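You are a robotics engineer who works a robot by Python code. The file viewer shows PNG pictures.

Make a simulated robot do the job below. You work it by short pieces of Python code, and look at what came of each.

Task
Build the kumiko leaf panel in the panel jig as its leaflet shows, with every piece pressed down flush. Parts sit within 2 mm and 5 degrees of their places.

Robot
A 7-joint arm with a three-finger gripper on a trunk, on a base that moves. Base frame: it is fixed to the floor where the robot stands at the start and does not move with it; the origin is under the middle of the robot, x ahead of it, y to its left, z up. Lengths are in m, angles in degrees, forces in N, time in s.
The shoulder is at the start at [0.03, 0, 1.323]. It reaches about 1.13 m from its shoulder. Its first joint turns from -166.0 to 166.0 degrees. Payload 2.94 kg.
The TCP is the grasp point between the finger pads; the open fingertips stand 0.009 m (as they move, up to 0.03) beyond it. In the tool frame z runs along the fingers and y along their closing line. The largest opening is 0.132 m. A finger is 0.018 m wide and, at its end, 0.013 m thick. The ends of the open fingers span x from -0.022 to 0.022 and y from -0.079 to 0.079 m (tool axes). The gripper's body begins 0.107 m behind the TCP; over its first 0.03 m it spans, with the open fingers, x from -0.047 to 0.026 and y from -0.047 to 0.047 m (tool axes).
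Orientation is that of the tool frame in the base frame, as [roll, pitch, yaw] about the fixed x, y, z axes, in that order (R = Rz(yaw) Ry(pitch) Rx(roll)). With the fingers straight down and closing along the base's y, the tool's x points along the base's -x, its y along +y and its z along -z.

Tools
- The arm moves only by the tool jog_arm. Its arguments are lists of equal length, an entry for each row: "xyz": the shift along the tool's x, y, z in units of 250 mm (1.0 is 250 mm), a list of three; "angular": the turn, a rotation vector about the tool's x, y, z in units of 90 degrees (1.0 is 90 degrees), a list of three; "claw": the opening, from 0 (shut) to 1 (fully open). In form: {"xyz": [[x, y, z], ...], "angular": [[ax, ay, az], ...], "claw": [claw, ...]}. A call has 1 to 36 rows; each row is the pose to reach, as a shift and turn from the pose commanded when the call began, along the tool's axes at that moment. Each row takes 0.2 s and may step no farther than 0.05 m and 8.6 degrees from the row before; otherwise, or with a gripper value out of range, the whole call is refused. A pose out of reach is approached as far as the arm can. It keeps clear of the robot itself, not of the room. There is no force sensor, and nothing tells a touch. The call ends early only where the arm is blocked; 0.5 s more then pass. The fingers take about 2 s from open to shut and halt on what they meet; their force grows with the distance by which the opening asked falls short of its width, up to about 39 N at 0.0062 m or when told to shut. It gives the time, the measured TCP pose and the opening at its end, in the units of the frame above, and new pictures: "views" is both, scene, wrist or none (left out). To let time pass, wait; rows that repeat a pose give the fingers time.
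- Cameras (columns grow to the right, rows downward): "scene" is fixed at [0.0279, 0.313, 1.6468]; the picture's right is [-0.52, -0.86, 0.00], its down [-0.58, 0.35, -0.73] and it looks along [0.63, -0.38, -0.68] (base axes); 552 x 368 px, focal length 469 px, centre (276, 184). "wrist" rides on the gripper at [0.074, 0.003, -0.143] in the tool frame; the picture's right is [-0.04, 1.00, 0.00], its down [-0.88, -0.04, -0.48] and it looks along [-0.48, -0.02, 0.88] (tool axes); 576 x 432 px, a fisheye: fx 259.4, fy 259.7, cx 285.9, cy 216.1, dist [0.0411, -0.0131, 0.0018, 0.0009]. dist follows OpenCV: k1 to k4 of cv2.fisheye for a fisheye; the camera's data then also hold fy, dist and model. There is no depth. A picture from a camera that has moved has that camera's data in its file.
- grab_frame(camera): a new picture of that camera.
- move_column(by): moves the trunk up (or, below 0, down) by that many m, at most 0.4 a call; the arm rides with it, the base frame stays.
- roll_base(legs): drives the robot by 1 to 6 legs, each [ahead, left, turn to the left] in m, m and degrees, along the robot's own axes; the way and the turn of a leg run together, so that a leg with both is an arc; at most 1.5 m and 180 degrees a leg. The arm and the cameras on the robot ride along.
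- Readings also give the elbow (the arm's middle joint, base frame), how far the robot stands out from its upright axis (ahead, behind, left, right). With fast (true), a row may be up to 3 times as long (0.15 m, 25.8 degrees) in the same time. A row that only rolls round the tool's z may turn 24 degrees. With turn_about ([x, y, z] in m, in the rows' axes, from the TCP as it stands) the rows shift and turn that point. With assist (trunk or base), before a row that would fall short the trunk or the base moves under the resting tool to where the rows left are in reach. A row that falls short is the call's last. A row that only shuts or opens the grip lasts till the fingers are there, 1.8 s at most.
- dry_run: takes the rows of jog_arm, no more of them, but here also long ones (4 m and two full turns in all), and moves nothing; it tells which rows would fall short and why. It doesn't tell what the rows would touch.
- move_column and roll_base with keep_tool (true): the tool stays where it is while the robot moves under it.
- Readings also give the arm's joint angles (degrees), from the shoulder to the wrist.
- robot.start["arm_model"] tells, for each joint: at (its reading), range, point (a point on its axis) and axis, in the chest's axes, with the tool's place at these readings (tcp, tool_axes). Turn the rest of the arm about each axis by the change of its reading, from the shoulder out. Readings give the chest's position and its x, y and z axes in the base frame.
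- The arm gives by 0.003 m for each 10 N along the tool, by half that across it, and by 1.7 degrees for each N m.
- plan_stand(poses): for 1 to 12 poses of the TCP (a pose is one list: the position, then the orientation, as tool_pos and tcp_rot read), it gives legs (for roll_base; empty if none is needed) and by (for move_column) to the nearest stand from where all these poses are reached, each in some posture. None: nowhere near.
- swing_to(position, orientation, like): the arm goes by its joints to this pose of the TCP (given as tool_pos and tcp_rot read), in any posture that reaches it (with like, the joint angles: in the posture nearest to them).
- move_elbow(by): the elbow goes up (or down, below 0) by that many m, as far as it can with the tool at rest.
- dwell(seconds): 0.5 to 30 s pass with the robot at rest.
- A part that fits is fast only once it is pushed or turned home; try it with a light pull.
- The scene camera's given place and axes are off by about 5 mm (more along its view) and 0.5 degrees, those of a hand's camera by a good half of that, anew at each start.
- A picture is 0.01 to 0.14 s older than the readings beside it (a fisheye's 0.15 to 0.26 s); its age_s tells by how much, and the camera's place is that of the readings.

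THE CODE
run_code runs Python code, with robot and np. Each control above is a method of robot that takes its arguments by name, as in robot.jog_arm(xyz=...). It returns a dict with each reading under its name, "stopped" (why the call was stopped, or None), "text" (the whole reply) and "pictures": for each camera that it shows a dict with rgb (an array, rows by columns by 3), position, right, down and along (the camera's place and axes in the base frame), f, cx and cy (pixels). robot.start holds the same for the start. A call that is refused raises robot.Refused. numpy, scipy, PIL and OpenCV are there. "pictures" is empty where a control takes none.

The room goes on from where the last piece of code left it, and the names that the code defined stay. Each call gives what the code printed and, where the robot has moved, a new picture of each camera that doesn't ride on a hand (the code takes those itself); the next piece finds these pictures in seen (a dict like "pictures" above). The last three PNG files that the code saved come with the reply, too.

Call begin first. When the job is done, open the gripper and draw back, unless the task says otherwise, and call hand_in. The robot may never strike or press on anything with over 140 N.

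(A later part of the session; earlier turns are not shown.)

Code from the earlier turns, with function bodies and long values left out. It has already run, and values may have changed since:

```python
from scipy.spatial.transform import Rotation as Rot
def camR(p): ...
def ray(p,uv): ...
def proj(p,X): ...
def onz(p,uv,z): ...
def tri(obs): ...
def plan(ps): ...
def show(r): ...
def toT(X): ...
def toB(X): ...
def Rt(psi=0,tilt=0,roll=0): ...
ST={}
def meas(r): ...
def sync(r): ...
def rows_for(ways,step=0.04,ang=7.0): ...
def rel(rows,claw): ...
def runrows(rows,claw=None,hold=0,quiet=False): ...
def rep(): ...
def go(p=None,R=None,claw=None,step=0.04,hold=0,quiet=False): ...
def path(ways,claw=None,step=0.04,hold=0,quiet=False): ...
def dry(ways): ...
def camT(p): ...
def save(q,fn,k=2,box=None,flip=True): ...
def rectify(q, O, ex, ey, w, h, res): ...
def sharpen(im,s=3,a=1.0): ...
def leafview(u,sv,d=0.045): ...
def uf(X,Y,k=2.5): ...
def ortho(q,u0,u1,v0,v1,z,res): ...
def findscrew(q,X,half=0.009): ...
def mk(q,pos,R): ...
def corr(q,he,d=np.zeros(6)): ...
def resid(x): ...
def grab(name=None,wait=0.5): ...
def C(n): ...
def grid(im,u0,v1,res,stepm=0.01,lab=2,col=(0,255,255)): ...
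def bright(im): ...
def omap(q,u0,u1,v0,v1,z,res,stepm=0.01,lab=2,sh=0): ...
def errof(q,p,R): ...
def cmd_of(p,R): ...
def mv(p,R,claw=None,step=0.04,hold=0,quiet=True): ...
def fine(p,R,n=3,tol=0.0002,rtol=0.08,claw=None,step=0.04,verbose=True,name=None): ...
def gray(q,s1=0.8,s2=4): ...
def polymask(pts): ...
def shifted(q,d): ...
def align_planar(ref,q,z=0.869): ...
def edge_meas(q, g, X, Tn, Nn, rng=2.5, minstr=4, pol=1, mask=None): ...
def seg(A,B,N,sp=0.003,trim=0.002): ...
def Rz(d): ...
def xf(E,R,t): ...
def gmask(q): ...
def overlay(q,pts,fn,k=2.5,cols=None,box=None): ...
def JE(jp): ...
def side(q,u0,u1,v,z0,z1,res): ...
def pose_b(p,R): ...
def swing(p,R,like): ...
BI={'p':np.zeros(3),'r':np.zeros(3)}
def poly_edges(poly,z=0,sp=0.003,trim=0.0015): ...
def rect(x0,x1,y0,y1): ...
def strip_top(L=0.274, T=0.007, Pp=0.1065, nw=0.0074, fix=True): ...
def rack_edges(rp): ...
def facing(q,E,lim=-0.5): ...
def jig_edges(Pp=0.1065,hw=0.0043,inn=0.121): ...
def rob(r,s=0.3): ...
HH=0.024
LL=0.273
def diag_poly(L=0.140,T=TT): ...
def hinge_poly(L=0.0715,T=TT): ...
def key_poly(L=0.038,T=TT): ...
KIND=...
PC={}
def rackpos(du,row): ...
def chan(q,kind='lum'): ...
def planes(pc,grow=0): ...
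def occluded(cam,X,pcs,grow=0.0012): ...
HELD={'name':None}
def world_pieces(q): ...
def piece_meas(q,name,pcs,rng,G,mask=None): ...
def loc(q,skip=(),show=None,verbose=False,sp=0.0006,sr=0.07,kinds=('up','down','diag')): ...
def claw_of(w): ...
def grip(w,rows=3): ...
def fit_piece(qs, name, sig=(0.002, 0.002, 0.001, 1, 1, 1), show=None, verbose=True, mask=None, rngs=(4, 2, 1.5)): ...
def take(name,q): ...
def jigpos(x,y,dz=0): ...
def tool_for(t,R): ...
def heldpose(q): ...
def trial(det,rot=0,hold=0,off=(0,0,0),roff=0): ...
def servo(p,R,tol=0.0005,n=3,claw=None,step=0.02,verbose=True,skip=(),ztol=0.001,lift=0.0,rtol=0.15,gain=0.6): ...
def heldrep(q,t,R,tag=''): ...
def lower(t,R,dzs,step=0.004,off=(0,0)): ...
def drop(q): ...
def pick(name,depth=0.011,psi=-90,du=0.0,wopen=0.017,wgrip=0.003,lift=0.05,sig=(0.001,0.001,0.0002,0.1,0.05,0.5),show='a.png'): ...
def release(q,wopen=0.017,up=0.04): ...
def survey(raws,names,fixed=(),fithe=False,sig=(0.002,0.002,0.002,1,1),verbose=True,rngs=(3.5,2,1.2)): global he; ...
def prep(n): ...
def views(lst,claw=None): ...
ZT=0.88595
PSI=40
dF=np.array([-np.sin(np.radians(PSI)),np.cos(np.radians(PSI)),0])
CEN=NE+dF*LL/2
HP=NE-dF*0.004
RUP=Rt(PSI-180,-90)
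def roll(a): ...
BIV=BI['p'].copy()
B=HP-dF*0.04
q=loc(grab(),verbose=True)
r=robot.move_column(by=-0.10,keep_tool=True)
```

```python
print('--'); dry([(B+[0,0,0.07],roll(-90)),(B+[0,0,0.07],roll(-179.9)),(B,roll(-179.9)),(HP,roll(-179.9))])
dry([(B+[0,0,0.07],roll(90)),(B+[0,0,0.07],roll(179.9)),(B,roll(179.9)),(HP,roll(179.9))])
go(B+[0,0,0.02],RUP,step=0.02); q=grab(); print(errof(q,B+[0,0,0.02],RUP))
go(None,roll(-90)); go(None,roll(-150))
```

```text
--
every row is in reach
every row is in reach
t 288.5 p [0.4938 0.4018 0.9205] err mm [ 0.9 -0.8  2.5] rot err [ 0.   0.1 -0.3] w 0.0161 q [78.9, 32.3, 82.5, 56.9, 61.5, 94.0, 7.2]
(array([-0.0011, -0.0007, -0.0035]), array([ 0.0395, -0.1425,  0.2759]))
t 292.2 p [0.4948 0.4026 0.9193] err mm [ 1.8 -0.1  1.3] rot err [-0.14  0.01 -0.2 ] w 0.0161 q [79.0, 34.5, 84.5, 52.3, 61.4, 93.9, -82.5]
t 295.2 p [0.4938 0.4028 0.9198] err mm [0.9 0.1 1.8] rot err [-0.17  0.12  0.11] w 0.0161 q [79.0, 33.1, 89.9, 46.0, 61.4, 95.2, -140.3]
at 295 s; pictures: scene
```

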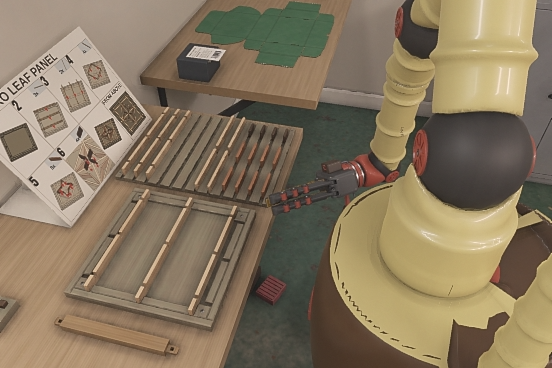

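```python
go(None,roll(-180)); print(ST['r']['text']); go(B+[0,0,0.003],None,step=0.01); q=grab(); print(errof(q,B+[0,0,0.003],roll(-180))); save(q,'a.png',2.5)
print(ST['r']['chest position'])
```

```text
t 296.7 p [0.4939 0.4026 0.9196] err mm [ 1.  -0.1  1.6] rot err [-0.22  0.33 -0.  ] w 0.0161 q [79.1, 31.6, 94.2, 41.4, 61.5, 96.2, -168.6]
time: 296.7
tool_pos: [0.6339, -0.0646, 0.9196]
tcp_rot: [84.1, 89.6, 169.1]
gripper_width: 0.0161
joint angles: [79.1, 31.6, 94.2, 41.4, 61.5, 96.2, -168.6]
elbow: [0.4974, -0.2595, 1.3162]
joints allow a turn about the tool's z of: [360.0, 0.0]
trunk travel left (down, up): [-0.353, 0.187]
robot x, y, heading: [0.2501, -0.1236, 45.1]
stands out: [0.349, 0.291, 0.27, 0.465]
chest position: [0.2534, -0.1252, 1.2884]
chest axes: [[0.7076, 0.7066, -0.0016], [-0.7066, 0.7076, 0.0026], [0.003, -0.0008, 1.0]]
t 297.4 p [0.4945 0.4018 0.902 ] err mm [ 1.6 -0.8  1. ] rot err [-0.15  0.37  0.2 ] w 0.0161 q [79.0, 36.8, 89.9, 42.6, 61.3, 95.3, -170.4]
(array([-0.0009,  0.0001, -0.003 ]), array([ 0.2732, -0.3694,  0.0698]))
[0.2538, -0.125, 1.2901]
at 298 s; pictures: scene, a.png
```

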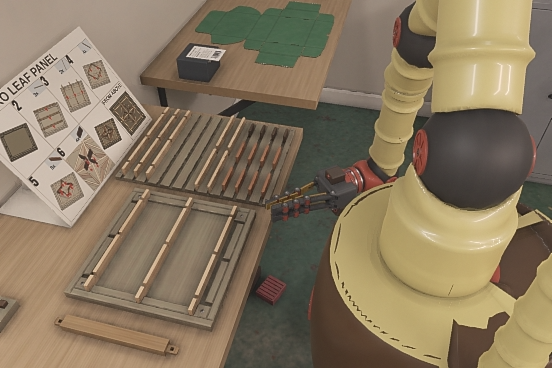

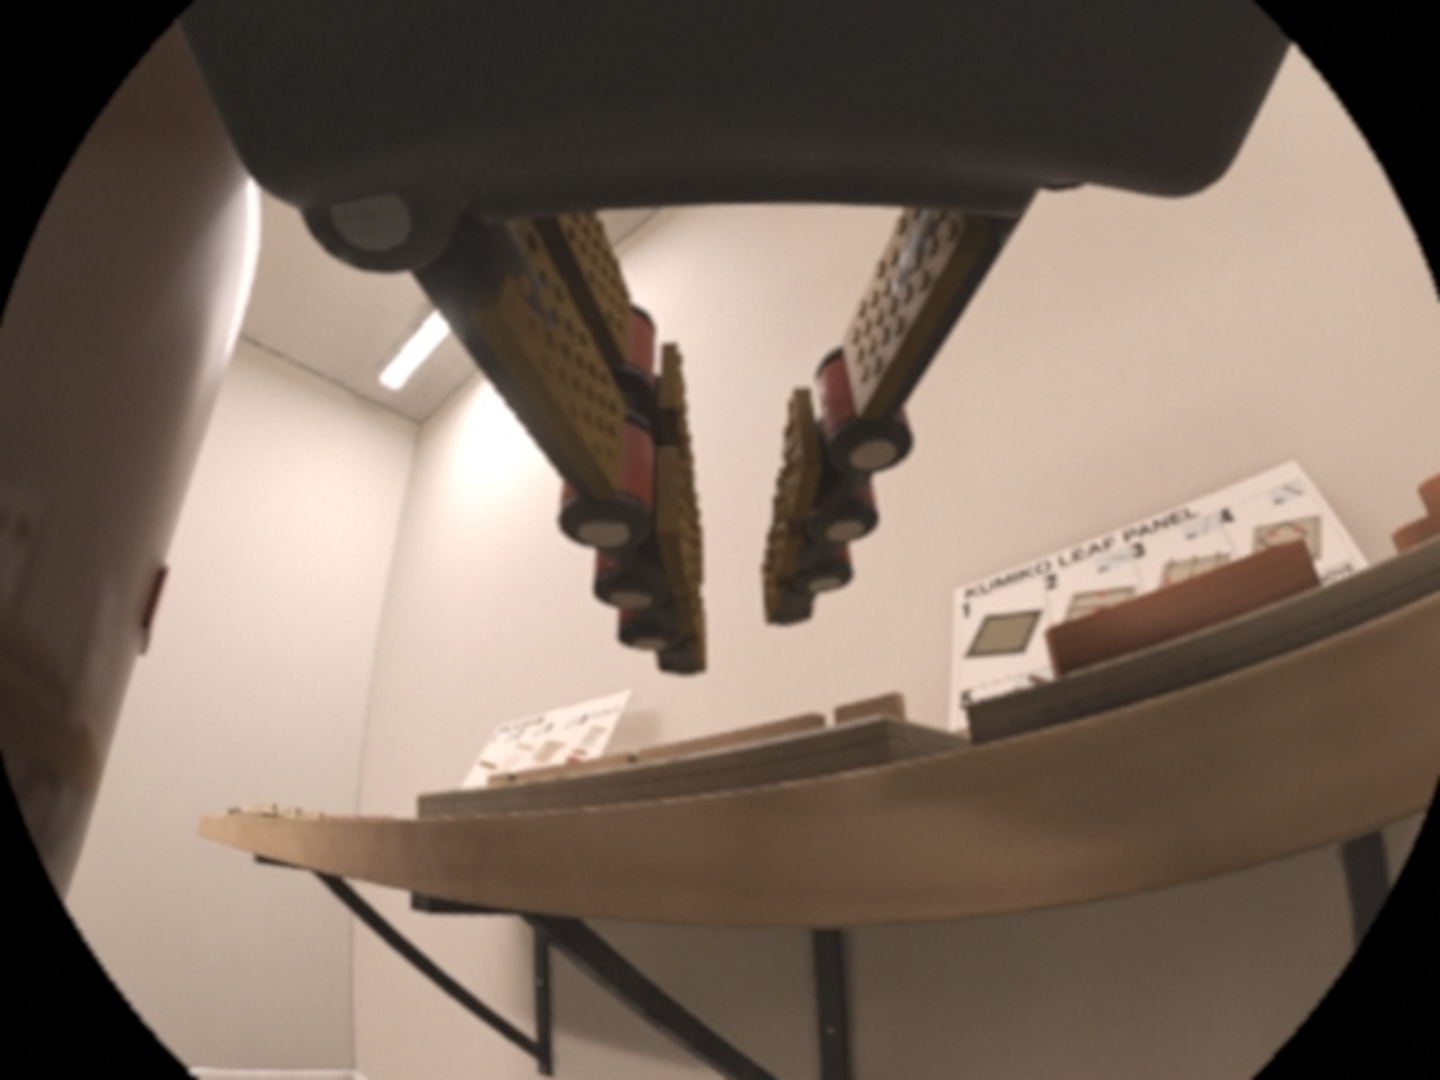

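```python
RDN=Rt(PSI,90); print(np.abs(RDN-roll(-180)).max())
go(B+[0,0,0.08],RDN); go(B+[0,0,0.10],Rt(PSI,60)); go(B+[0,0,0.10],Rt(PSI,30)); go([CEN[0]+0.03,CEN[1]-0.03,0.99],Rt(PSI,0))
go([0.55,0.68,0.98],Rt(-90,0)); print(ST['r']['chest position'])
BI['p']=BIV.copy(); print(BIV)
dry([(PC['S1']['t']+[0,0,0.06],Rt(-90,0))])
q=pick('S3',depth=0.011)
```

```text
3.3306690738754696e-16
t 298.8 p [0.4935 0.4016 0.9814] err mm [ 0.6 -1.1  3.5] rot err [-0.19 -0.07 -0.6 ] w 0.0161 q [79.3, 20.2, 92.5, 53.7, 61.8, 96.3, -168.1]
t 300.8 p [0.4932 0.4016 0.9988] err mm [ 0.3 -1.1  0.9] rot err [ 0.19  0.09 -0.49] w 0.0161 q [74.6, -10.1, 92.6, 74.4, 56.6, 71.5, -158.0]
t 303.0 p [0.4957 0.4029 0.998 ] err mm [2.8 0.2 0. ] rot err [-0.06  0.07 -0.15] w 0.0161 q [60.3, -25.5, 85.3, 90.0, 43.8, 45.3, -135.8]
t 305.1 p [0.4083 0.5114 0.9908] err mm [1.4 0.4 0.8] rot err [ 0.06 -0.08 -0.4 ] w 0.0161 q [20.0, -9.4, 66.0, 93.6, 0.0, 29.6, -59.5]
t 310.0 p [0.5525 0.68   0.9821] err mm [2.5 0.  2.1] rot err [-0.3  0.1 -0.2] w 0.0161 q [27.2, 21.9, 51.3, 62.9, 0.2, 43.9, 62.7]
[0.2546, -0.1214, 1.2895]
[-0.0004  0.0004  0.0016]
every row is in reach
at grasp (array([ 0.0001, -0.0004, -0.0006]), array([ 0.1093, -0.2694,  0.0811]))
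w 0.0065
fit S3 n 94 res 0.26 d [ 0.35  0.59 -0.12] [ 0.   -0.01 -0.03] sd [0.12 0.04 0.15] [0.1  0.05 0.03] t [0.     0.0002 0.0153]
at 325 s; pictures: scene, a.png
```

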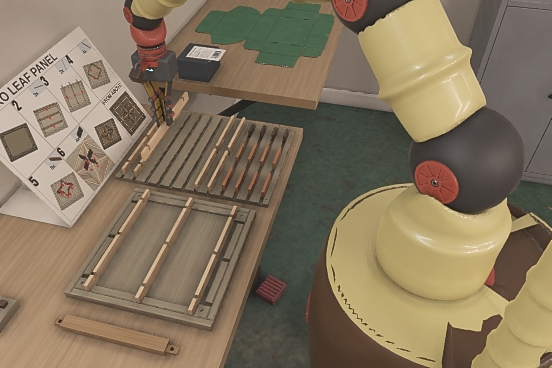

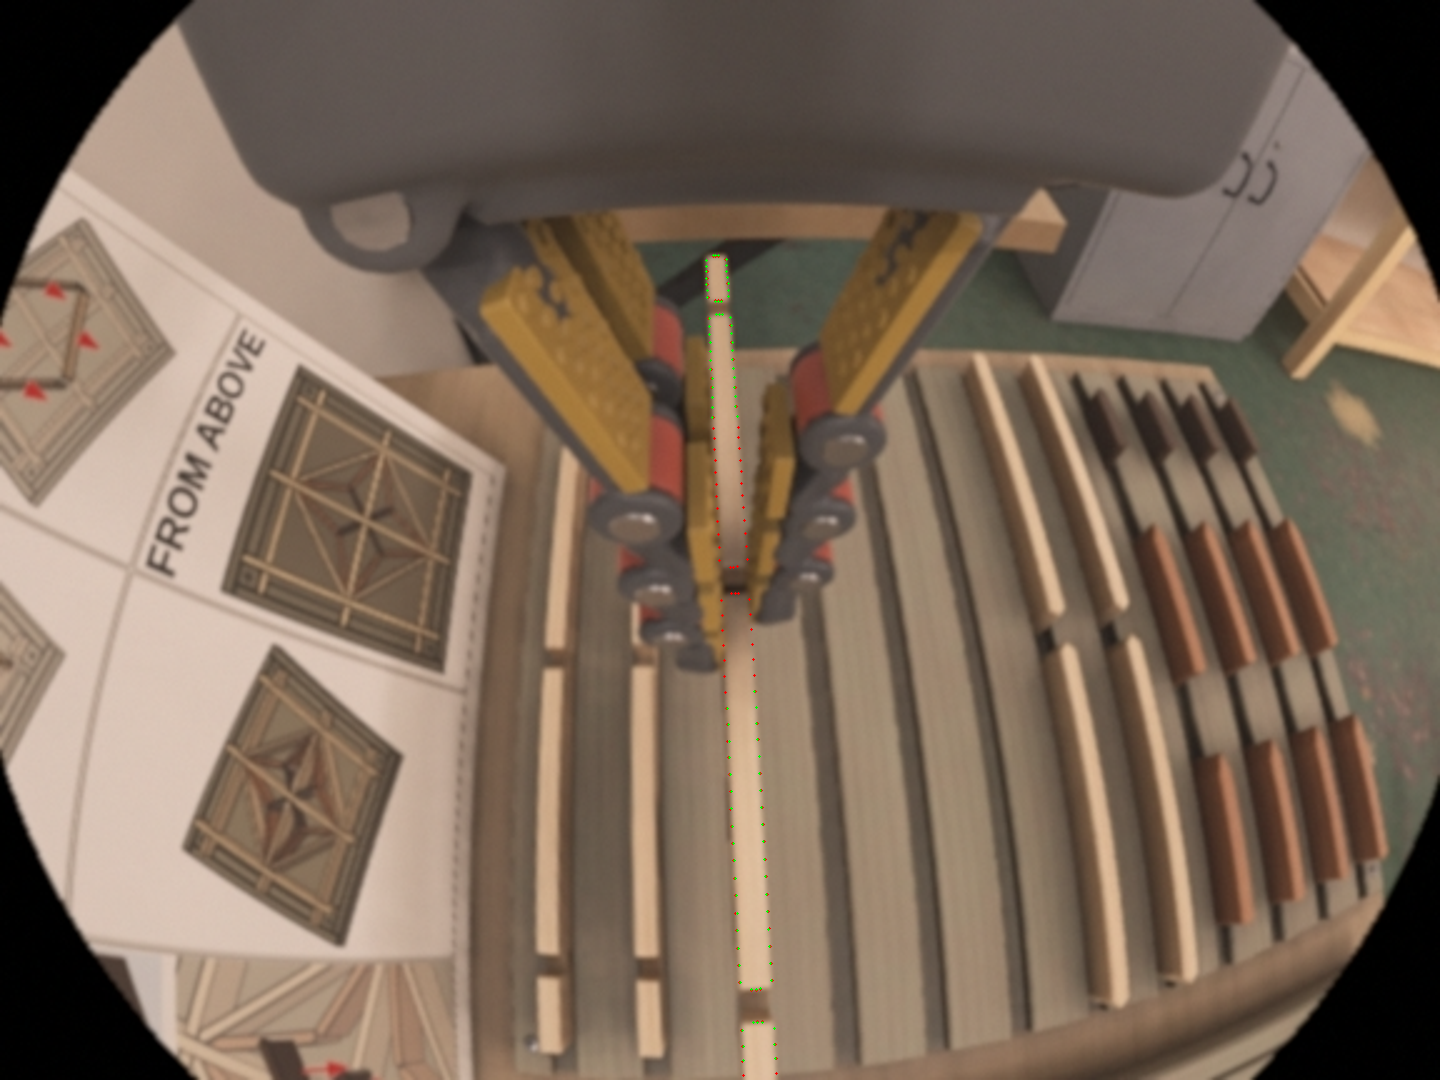

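```python
RS=Rz(PSI+90); TS=CEN+[0,0,0.012]
def to_station():
    mv([0.50,0.64,0.98],Rt(-90,0))
    p,R=tool_for(TS+[0,0,0.045],RS); mv(p,R)
    p,R=tool_for(TS+[0,0,0.006],RS); q=servo(p,R,tol=0.0008,n=2,rtol=0.3)
    q,e=lower(TS,RS,[2,0,-2,-3.5],step=0.002); return q,e
q,e=to_station(); save(q,'a.png',2.5)
```

```text
servo 0 [ 1.07  0.12 -0.5 ] [-0.02 -0.    0.31] n 274 res 0.27
  servo 1 [ 0.46 -0.37 -0.25] [0.12 0.   0.07] n 282 res 0.27
dz 2 piece off mm [0.97 0.57 2.29] deg [ 0.05  0.14 -0.08] w 0.0065 res 0.27
dz 0 piece off mm [ 0.78  0.16 -0.04] deg [ 0.02  0.06 -0.09] w 0.0065 res 0.29
dz -2 piece off mm [ 0.78  0.04 -0.37] deg [ 0.02  0.09 -0.09] w 0.0065 res 0.29
dz -3.5 piece off mm [ 0.72 -0.11 -0.3 ] deg [ 0.1   0.06 -0.02] w 0.0065 res 0.32
blocked
at 338 s; pictures: scene, a.png
```

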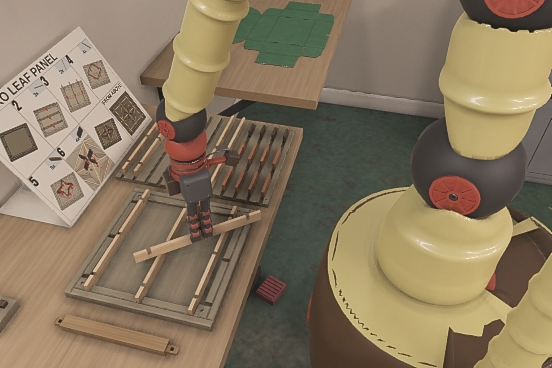

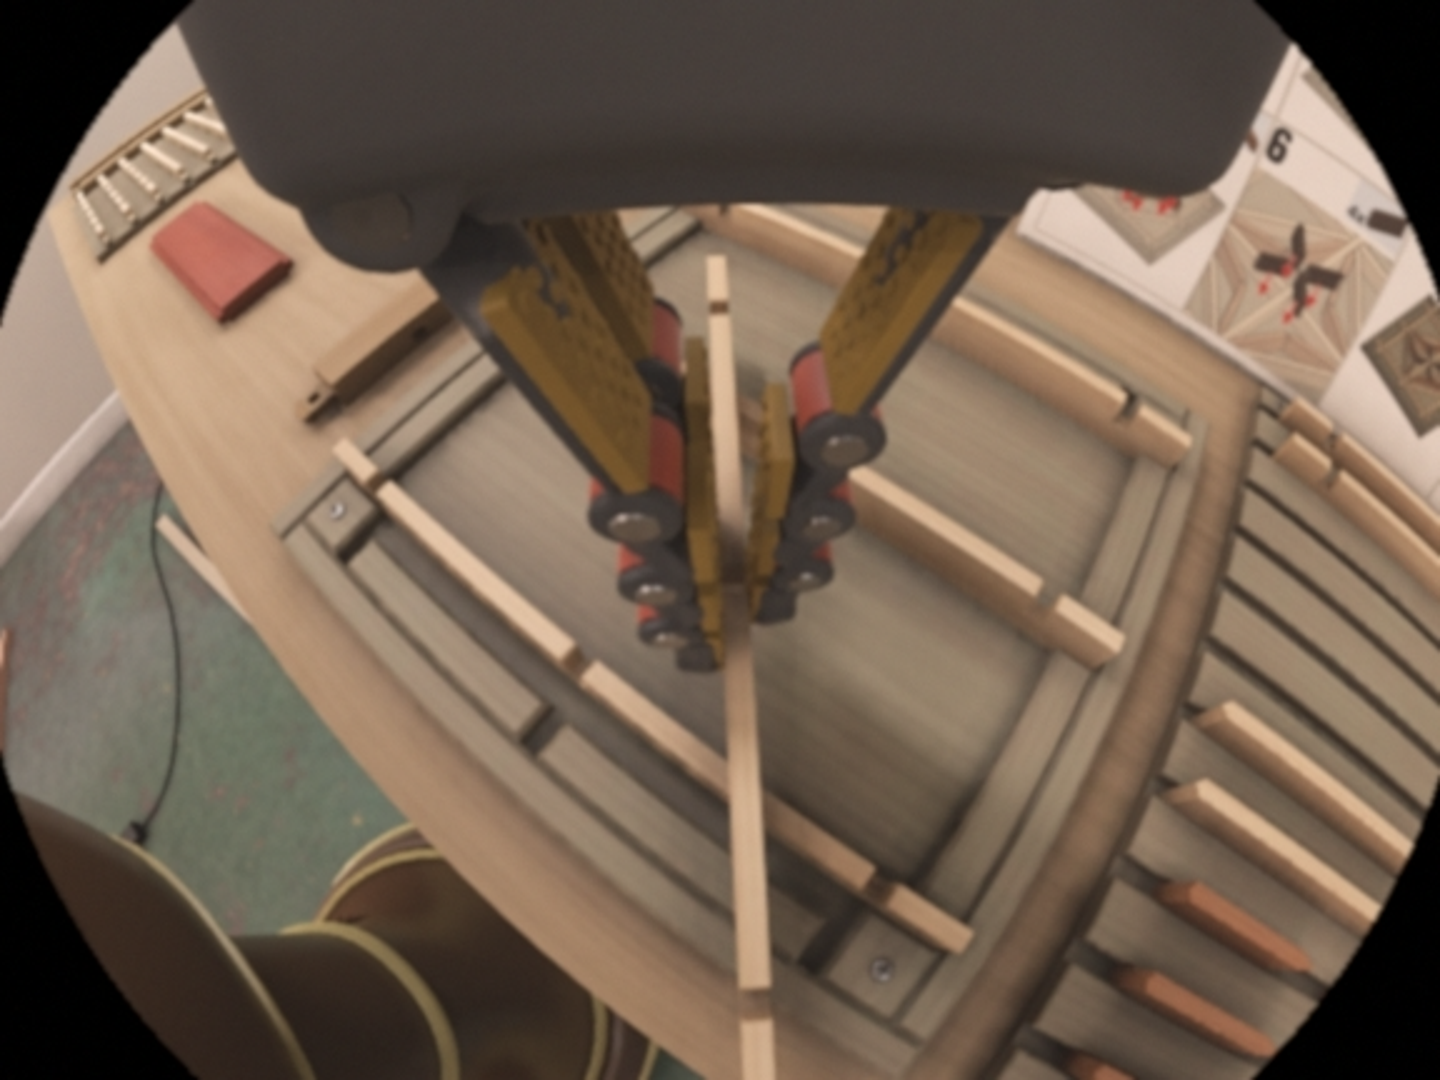

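```python
_loc=loc
def loc(q,skip=(),**k):
    jig=q['tp'][0]<0.52
    return _loc(q,skip=list(skip)+[n for n,v in PC.items() if (v['t'][0]<0.52)!=jig],**k)
release(q,wopen=0.022,up=0.045)
q=loc(grab(),verbose=True); fit_piece(q,'S3',sig=(0.001,0.002,0.0003,0.1,0.1,1),show='a.png'); print(PC['S3']['t']-TS)
def to_side():
    global BIV
    BIV=BI['p'].copy(); BI['p']=np.array([-0.001,0.0005,-0.002])
    mv([CEN[0]+0.03,CEN[1]-0.03,1.0],Rt(PSI,0),claw=claw_of(0.028))
    mv(B+[0,0,0.10],Rt(PSI,30)); mv(B+[0,0,0.10],Rt(PSI,60)); mv(B+[0,0,0.08],RDN); mv(B+[0,0,0.02],RDN); mv(B,RDN,step=0.01); rep()
to_side()
q=grab(); print(errof(q,B,RDN))
pc=PC['S3']; 
def box_pts(pc):
    E=poly_edges(KIND[pc['kind']]['poly'],sp=0.002)[:,:3]; E=np.vstack([E,E-[0,0,HH]]+[np.array([[*v,-z] for z in np.linspace(0,HH,12)]) for v in KIND[pc['kind']]['poly']]); return E@pc['R'].T+pc['t']
overlay(q,[proj(q,box_pts(pc)),proj(q,box_pts(PC['S4']))],'b.png')
```

```text
loc n 177 res 0.17 d [-0.47 -0.81  0.03] [-0.02  0.03 -0.03] tp [0.3767 0.5415 0.9697]
fit S3 n 60 res 0.13 d [ 0.51 -0.18 -0.04] [ 0.   -0.01 -0.2 ] sd [0.14 0.11 0.3 ] [0.1  0.1  0.07] t [0.3763 0.5421 0.9096]
[-0.0006  0.0011 -0.0003]
t 350.1 p [0.493  0.4031 0.8976] err mm [ 1.1 -0.1  1.6] rot err [-0.09 -0.04 -0.1 ] w 0.027 q [78.9, 35.6, 84.6, 51.3, 61.3, 94.0, -172.6]
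(array([ 0.0017, -0.001 ,  0.0002]), array([0.0918, 0.143 , 0.0857]))
at 351 s; pictures: scene, a.png, b.png
```

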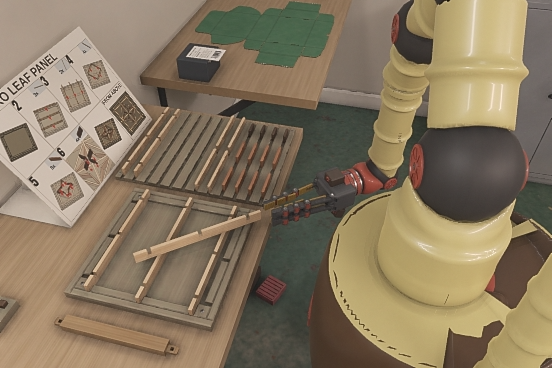

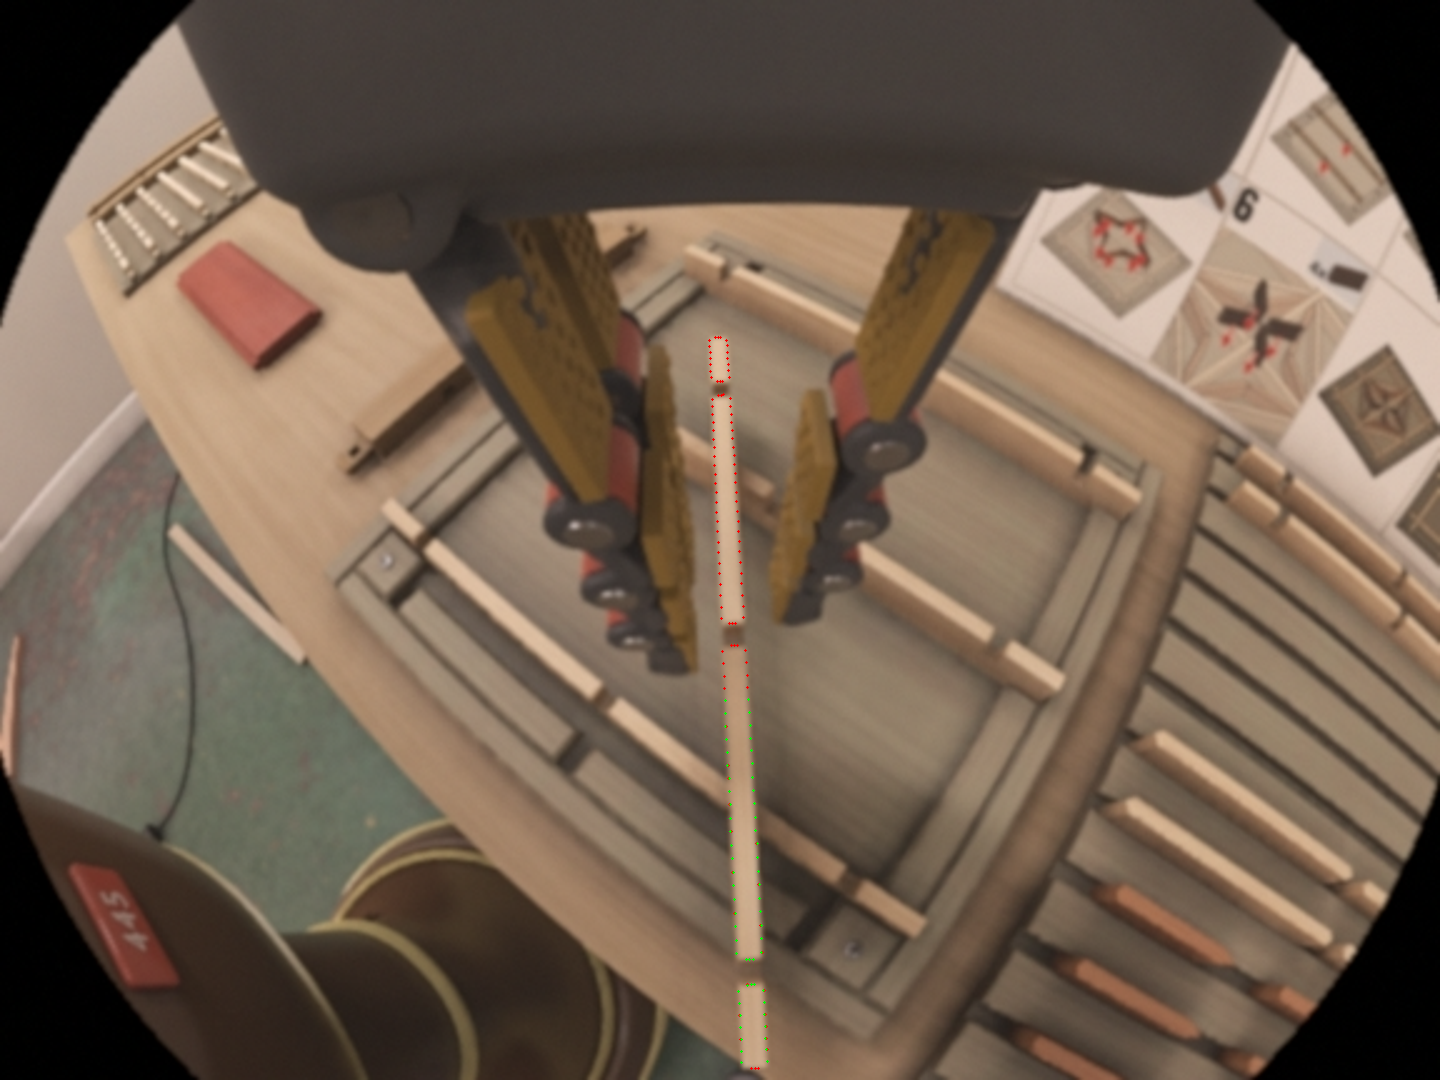

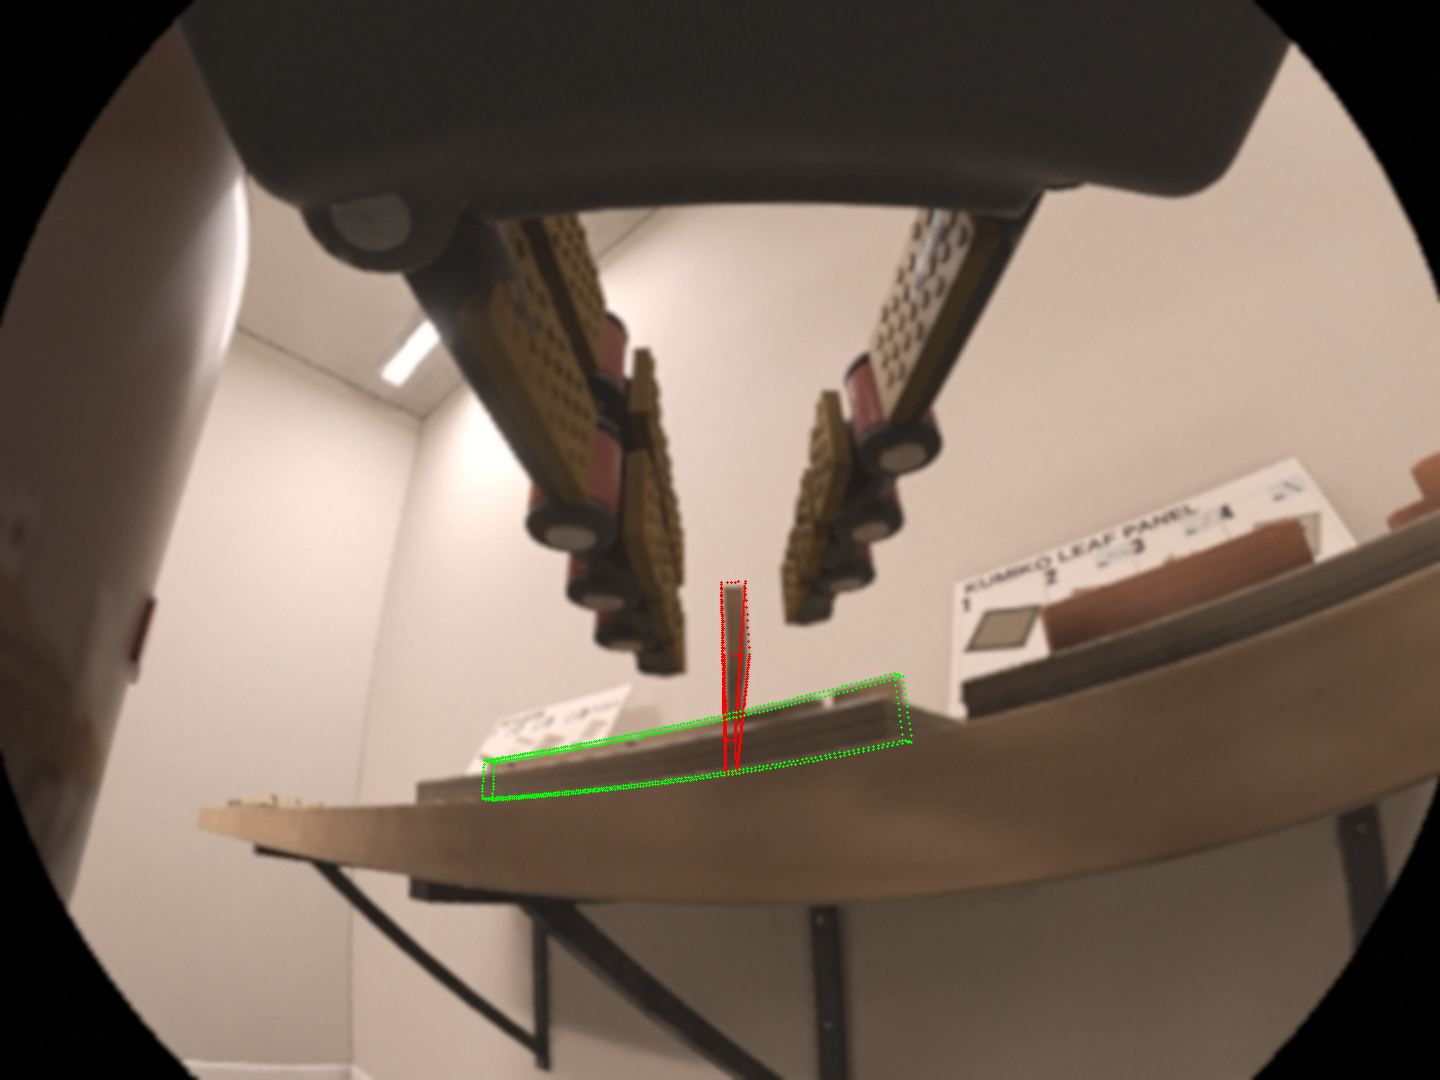

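```python
def end_of(pc): return pc['t']+pc['R']@np.array([-LL/2,0,-HH/2])
def side_grasp(name):
    global HG,RG
    pc=PC[name]; yaw=np.degrees(np.arctan2(pc['R'][1,0],pc['R'][0,0]))-90
    HG=end_of(pc)-dF*0.004; RG=Rt(yaw,90)
    mv(HG,RG,step=0.012); q=grab(); print('approach err',errof(q,HG,RG)); return q
q=side_grasp('S3'); rep()
overlay(q,[proj(q,box_pts(PC['S3']))[::3],proj(q,box_pts(PC['S4']))[::3]],'a.png',k=5,box=(450,400,1050,850))
```

```text
approach err (array([-0.0003, -0.0004, -0.0007]), array([0.2262, 0.1079, 0.367 ]))
t 352.4 p [0.467  0.4335 0.8964] err mm [ 1.8 -1.1  0.7] rot err [-0.29 -0.06 -0.38] w 0.027 q [73.8, 31.9, 89.0, 51.3, 66.8, 92.8, -173.0]
at 352 s; pictures: scene, a.png
```

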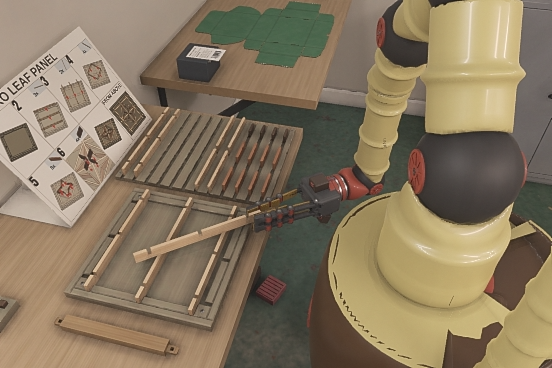

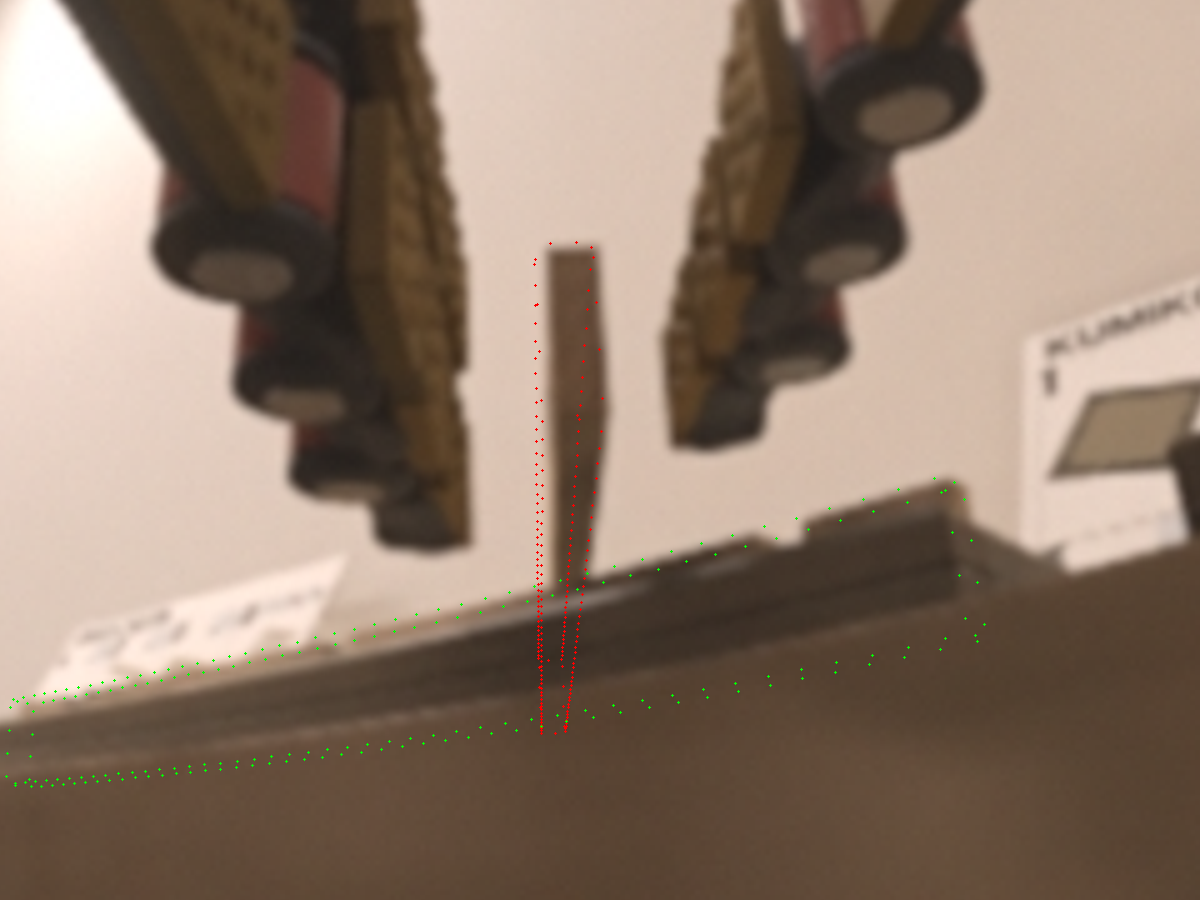

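```python
grip(0.013,2); grip(-0.001,4); q=grab(wait=0.7); print(q['w'],errof(q,HG,RG))
take('S3',q); HELD['t'][1]=0.0003; print(HELD)
overlay(q,[proj(q,box_pts(PC['S3']))[::3]],'a.png',k=5,box=(450,400,1050,850))
mv(HG+[0,0,0.01],RG,step=0.004); mv(HG+[0,0,0.05],RG,step=0.015); rep()
q=grab(); overlay(q,[proj(q,box_pts(world_pieces(q)['S3']))[::3]],'b.png',k=5,box=(450,400,1050,850))
```

```text
0.0069 (array([-0.0002,  0.0001,  0.0001]), array([ 0.1375, -0.1341,  0.2382]))
{'name': 'S3', 'R': array([[ 0.0005,  0.0015, -1.    ],
       [ 0.0042,  1.    ,  0.0015],
       [ 1.    , -0.0042,  0.0005]]), 't': array([-0.012 ,  0.0003,  0.1407])}
t 357.8 p [0.4661 0.435  0.9474] err mm [0.9 0.4 1.7] rot err [-0.15  0.13 -0.18] w 0.0069 q [73.7, 26.3, 88.1, 57.5, 66.9, 93.1, -172.6]
at 358 s; pictures: scene, a.png, b.png
```

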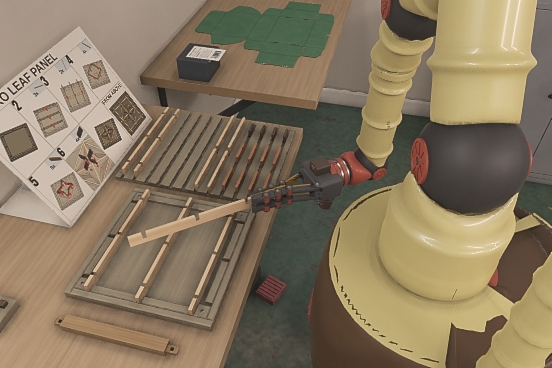

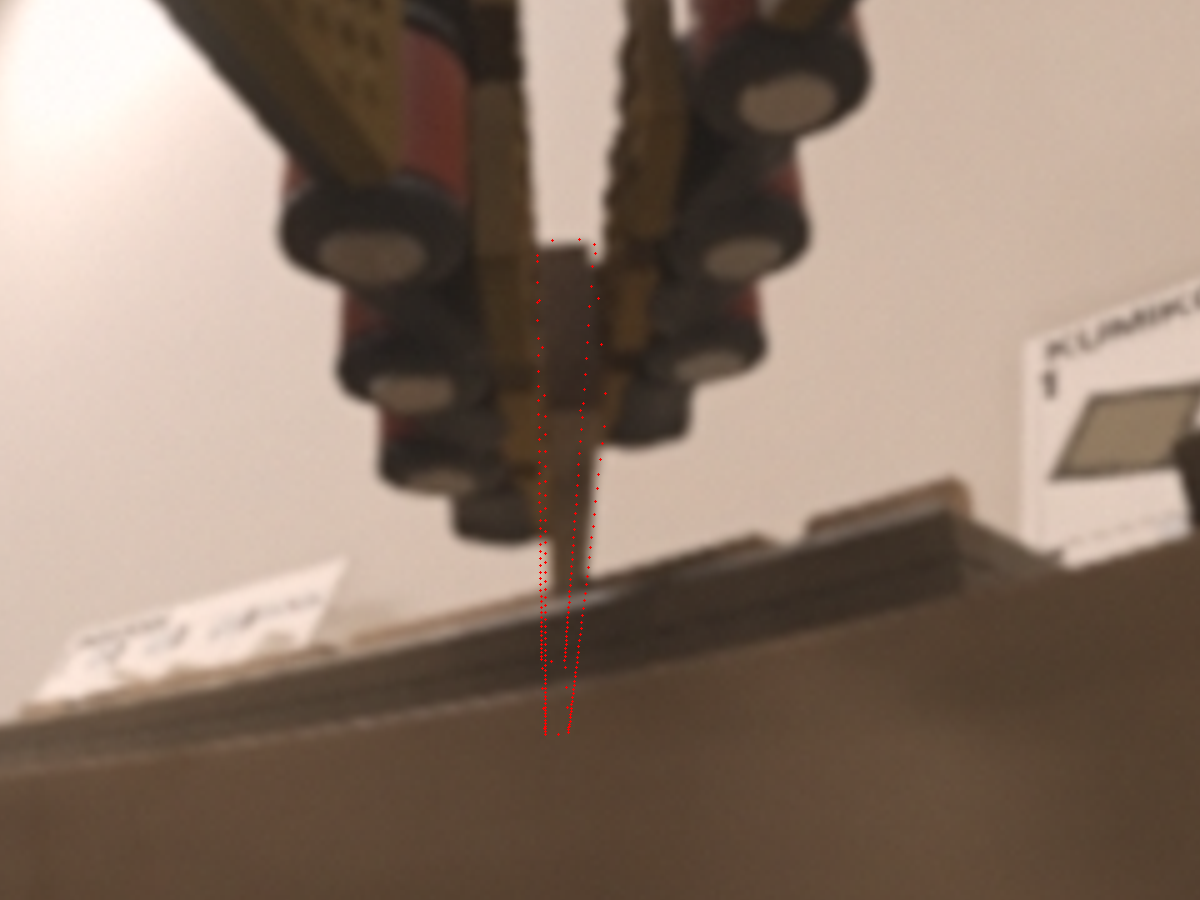

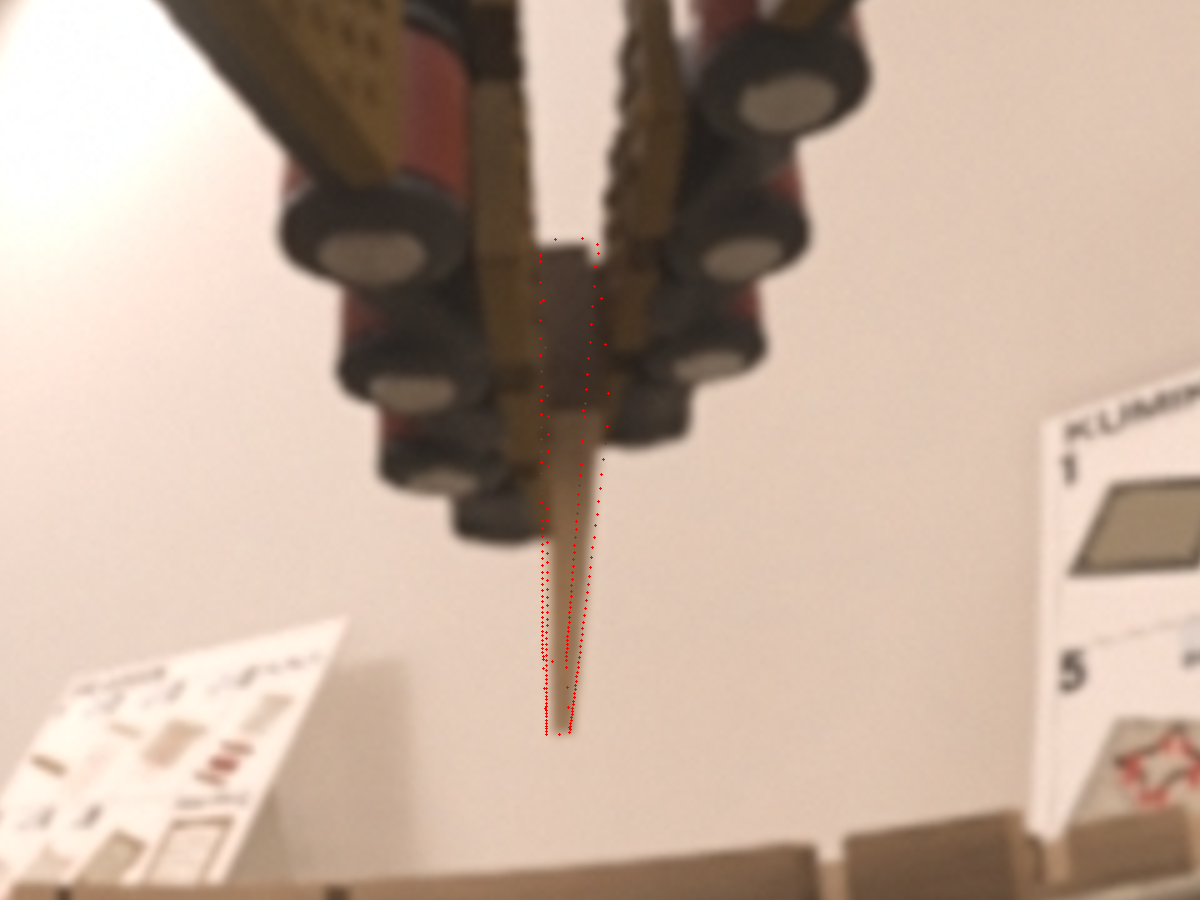

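```python
LIM={'slope':1.8}
def piece_meas(q,name,pcs,rng,G,mask=None):
    pc=pcs[name]; K=KIND[pc['kind']]; E=xf(K['E'],pc['R'],pc['t'])
    d=E[:,:3]-q['position']; sel=(np.linalg.norm(d,axis=1)<0.30+0.1*(LIM['slope']>2))&(np.hypot(d[:,0],d[:,1])<np.abs(d[:,2])*LIM['slope'])|(name==HELD['name'])
    if not sel.any(): return None
    if K['ch'] not in G: G[K['ch']]=chan(q,K['ch'])
    m,n,b,ok=edge_meas(q,G[K['ch']],E[:,:3],E[:,3:6],E[:,6:],rng=rng,minstr=6,mask=gmask(q) if mask is None else mask)
    ok&=sel&~occluded(q['position'],E[:,:3]-np.array([0,0,0.0005]),[v for k,v in pcs.items() if k!=name and np.linalg.norm(v['t']-pc['t'])<0.25],0.002)
    return E[ok,:3],m[ok],n[ok],K['E'][ok,:3]
def do_roll(name):
    global RU
    RU=RG@Rz(180)
    mv(HG+[0,0,0.05],RG@Rz(90)); mv(HG+[0,0,0.05],RU); rep()
    HELD['t']=HELD['t']+HELD['R']@np.array([0,0,-HH]); HELD['R']=HELD['R']@Rot.from_euler('x',180,degrees=True).as_matrix(); PC[name]['kind']='down'
    HELD['R']=np.array([[0,0,1.],[0,-1,0],[1,0,0]]); print(HELD['t'])
do_roll('S3')
mv(HG+[0,0,0.008],RU,step=0.012)
LIM['slope']=6; q=loc(grab(),verbose=True,show='a.png'); LIM['slope']=1.8
print(errof(q,HG+[0,0,0.008],RU)); heldrep(q,TS,RS)
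overlay(q,[proj(q,box_pts(world_pieces(q)['S3']))[::3],proj(q,box_pts(PC['S4']))[::3]],'b.png',k=5,box=(450,400,1050,850))
```

```text
t 364.2 p [0.4667 0.4337 0.9484] err mm [ 1.5 -0.9  2.7] rot err [-0.16  0.37 -0.18] w 0.0069 q [73.7, 44.9, 56.7, 82.0, 66.7, 88.7, -3.1]
[0.012  0.0003 0.1407]
loc n 118 res 0.14 d [-0.42 -0.23 -0.09] [-0.   -0.    0.02] tp [0.4652 0.4343 0.9059]
(array([ 0.001 , -0.0002, -0.0002]), array([ 0.1021, -0.1783,  0.1737]))
 piece off mm [ 2.18 -0.35  8.04] deg [ 0.2  -0.04 -0.39] w 0.0069 res 0.14
at 366 s; pictures: scene, a.png, b.png
```

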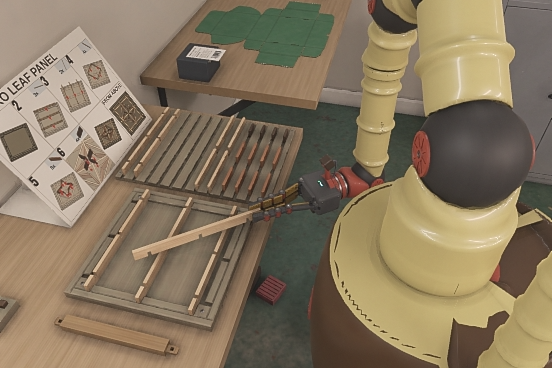

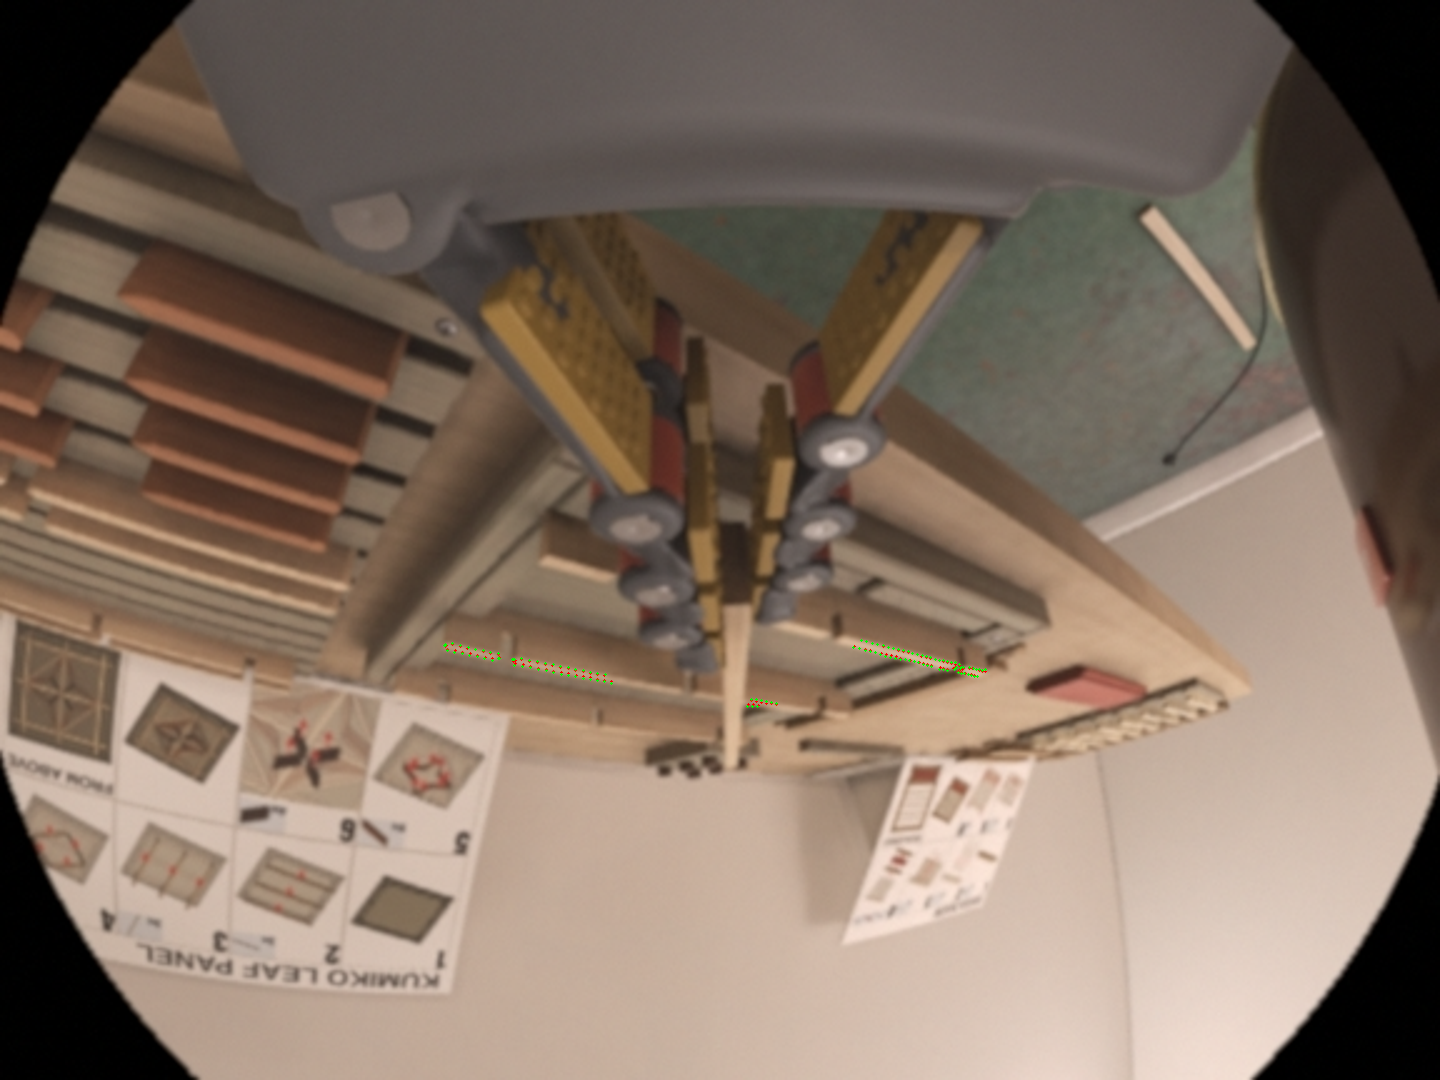

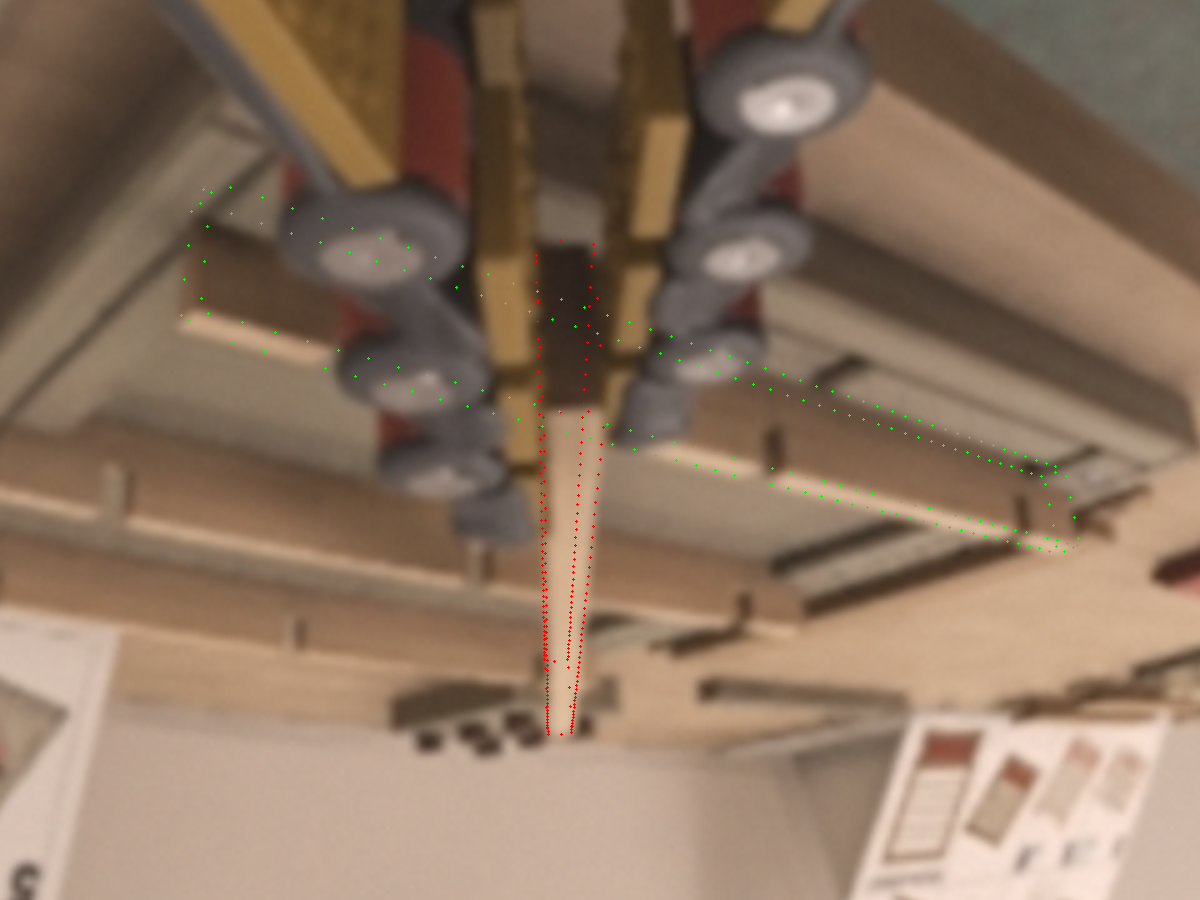

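```python
def side_setdown(name):
    LIM['slope']=6
    for dz in(0.003,0.0):
        mv(HG+[0,0,dz],RU,step=0.003); q=loc(grab()); e,er=heldrep(q,TS,RS)
    for i in range(2):
        if e[2]>0.7:
            go(ST['p']-[0,0,max(e[2]/1000,0.001)],ST['R'],quiet=True); q=loc(grab()); e,er=heldrep(q,TS,RS)
    LIM['slope']=1.8
    drop(q); PC[name]['loose']=True; PC[name]['t'][2]=ZT+HH; PC[name]['R']=Rz(np.degrees(np.arctan2(PC[name]['R'][1,0],PC[name]['R'][0,0])))
    grip(0.008,1); grip(0.014,1); grip(0.028,2)
    q=grab(); return q
q=side_setdown('S3')
overlay(q,[proj(q,box_pts(PC['S3']))[::3],proj(q,box_pts(PC['S4']))[::3]],'b.png',k=5,box=(450,400,1050,850))
```

```text
piece off mm [1.2  0.3  3.19] deg [ 0.15 -0.04 -0.44] w 0.0069 res 0.17
 piece off mm [ 2.13 -0.49 -0.3 ] deg [ 0.15  0.02 -0.45] w 0.0069 res 0.17
at 371 s; pictures: scene, b.png
```

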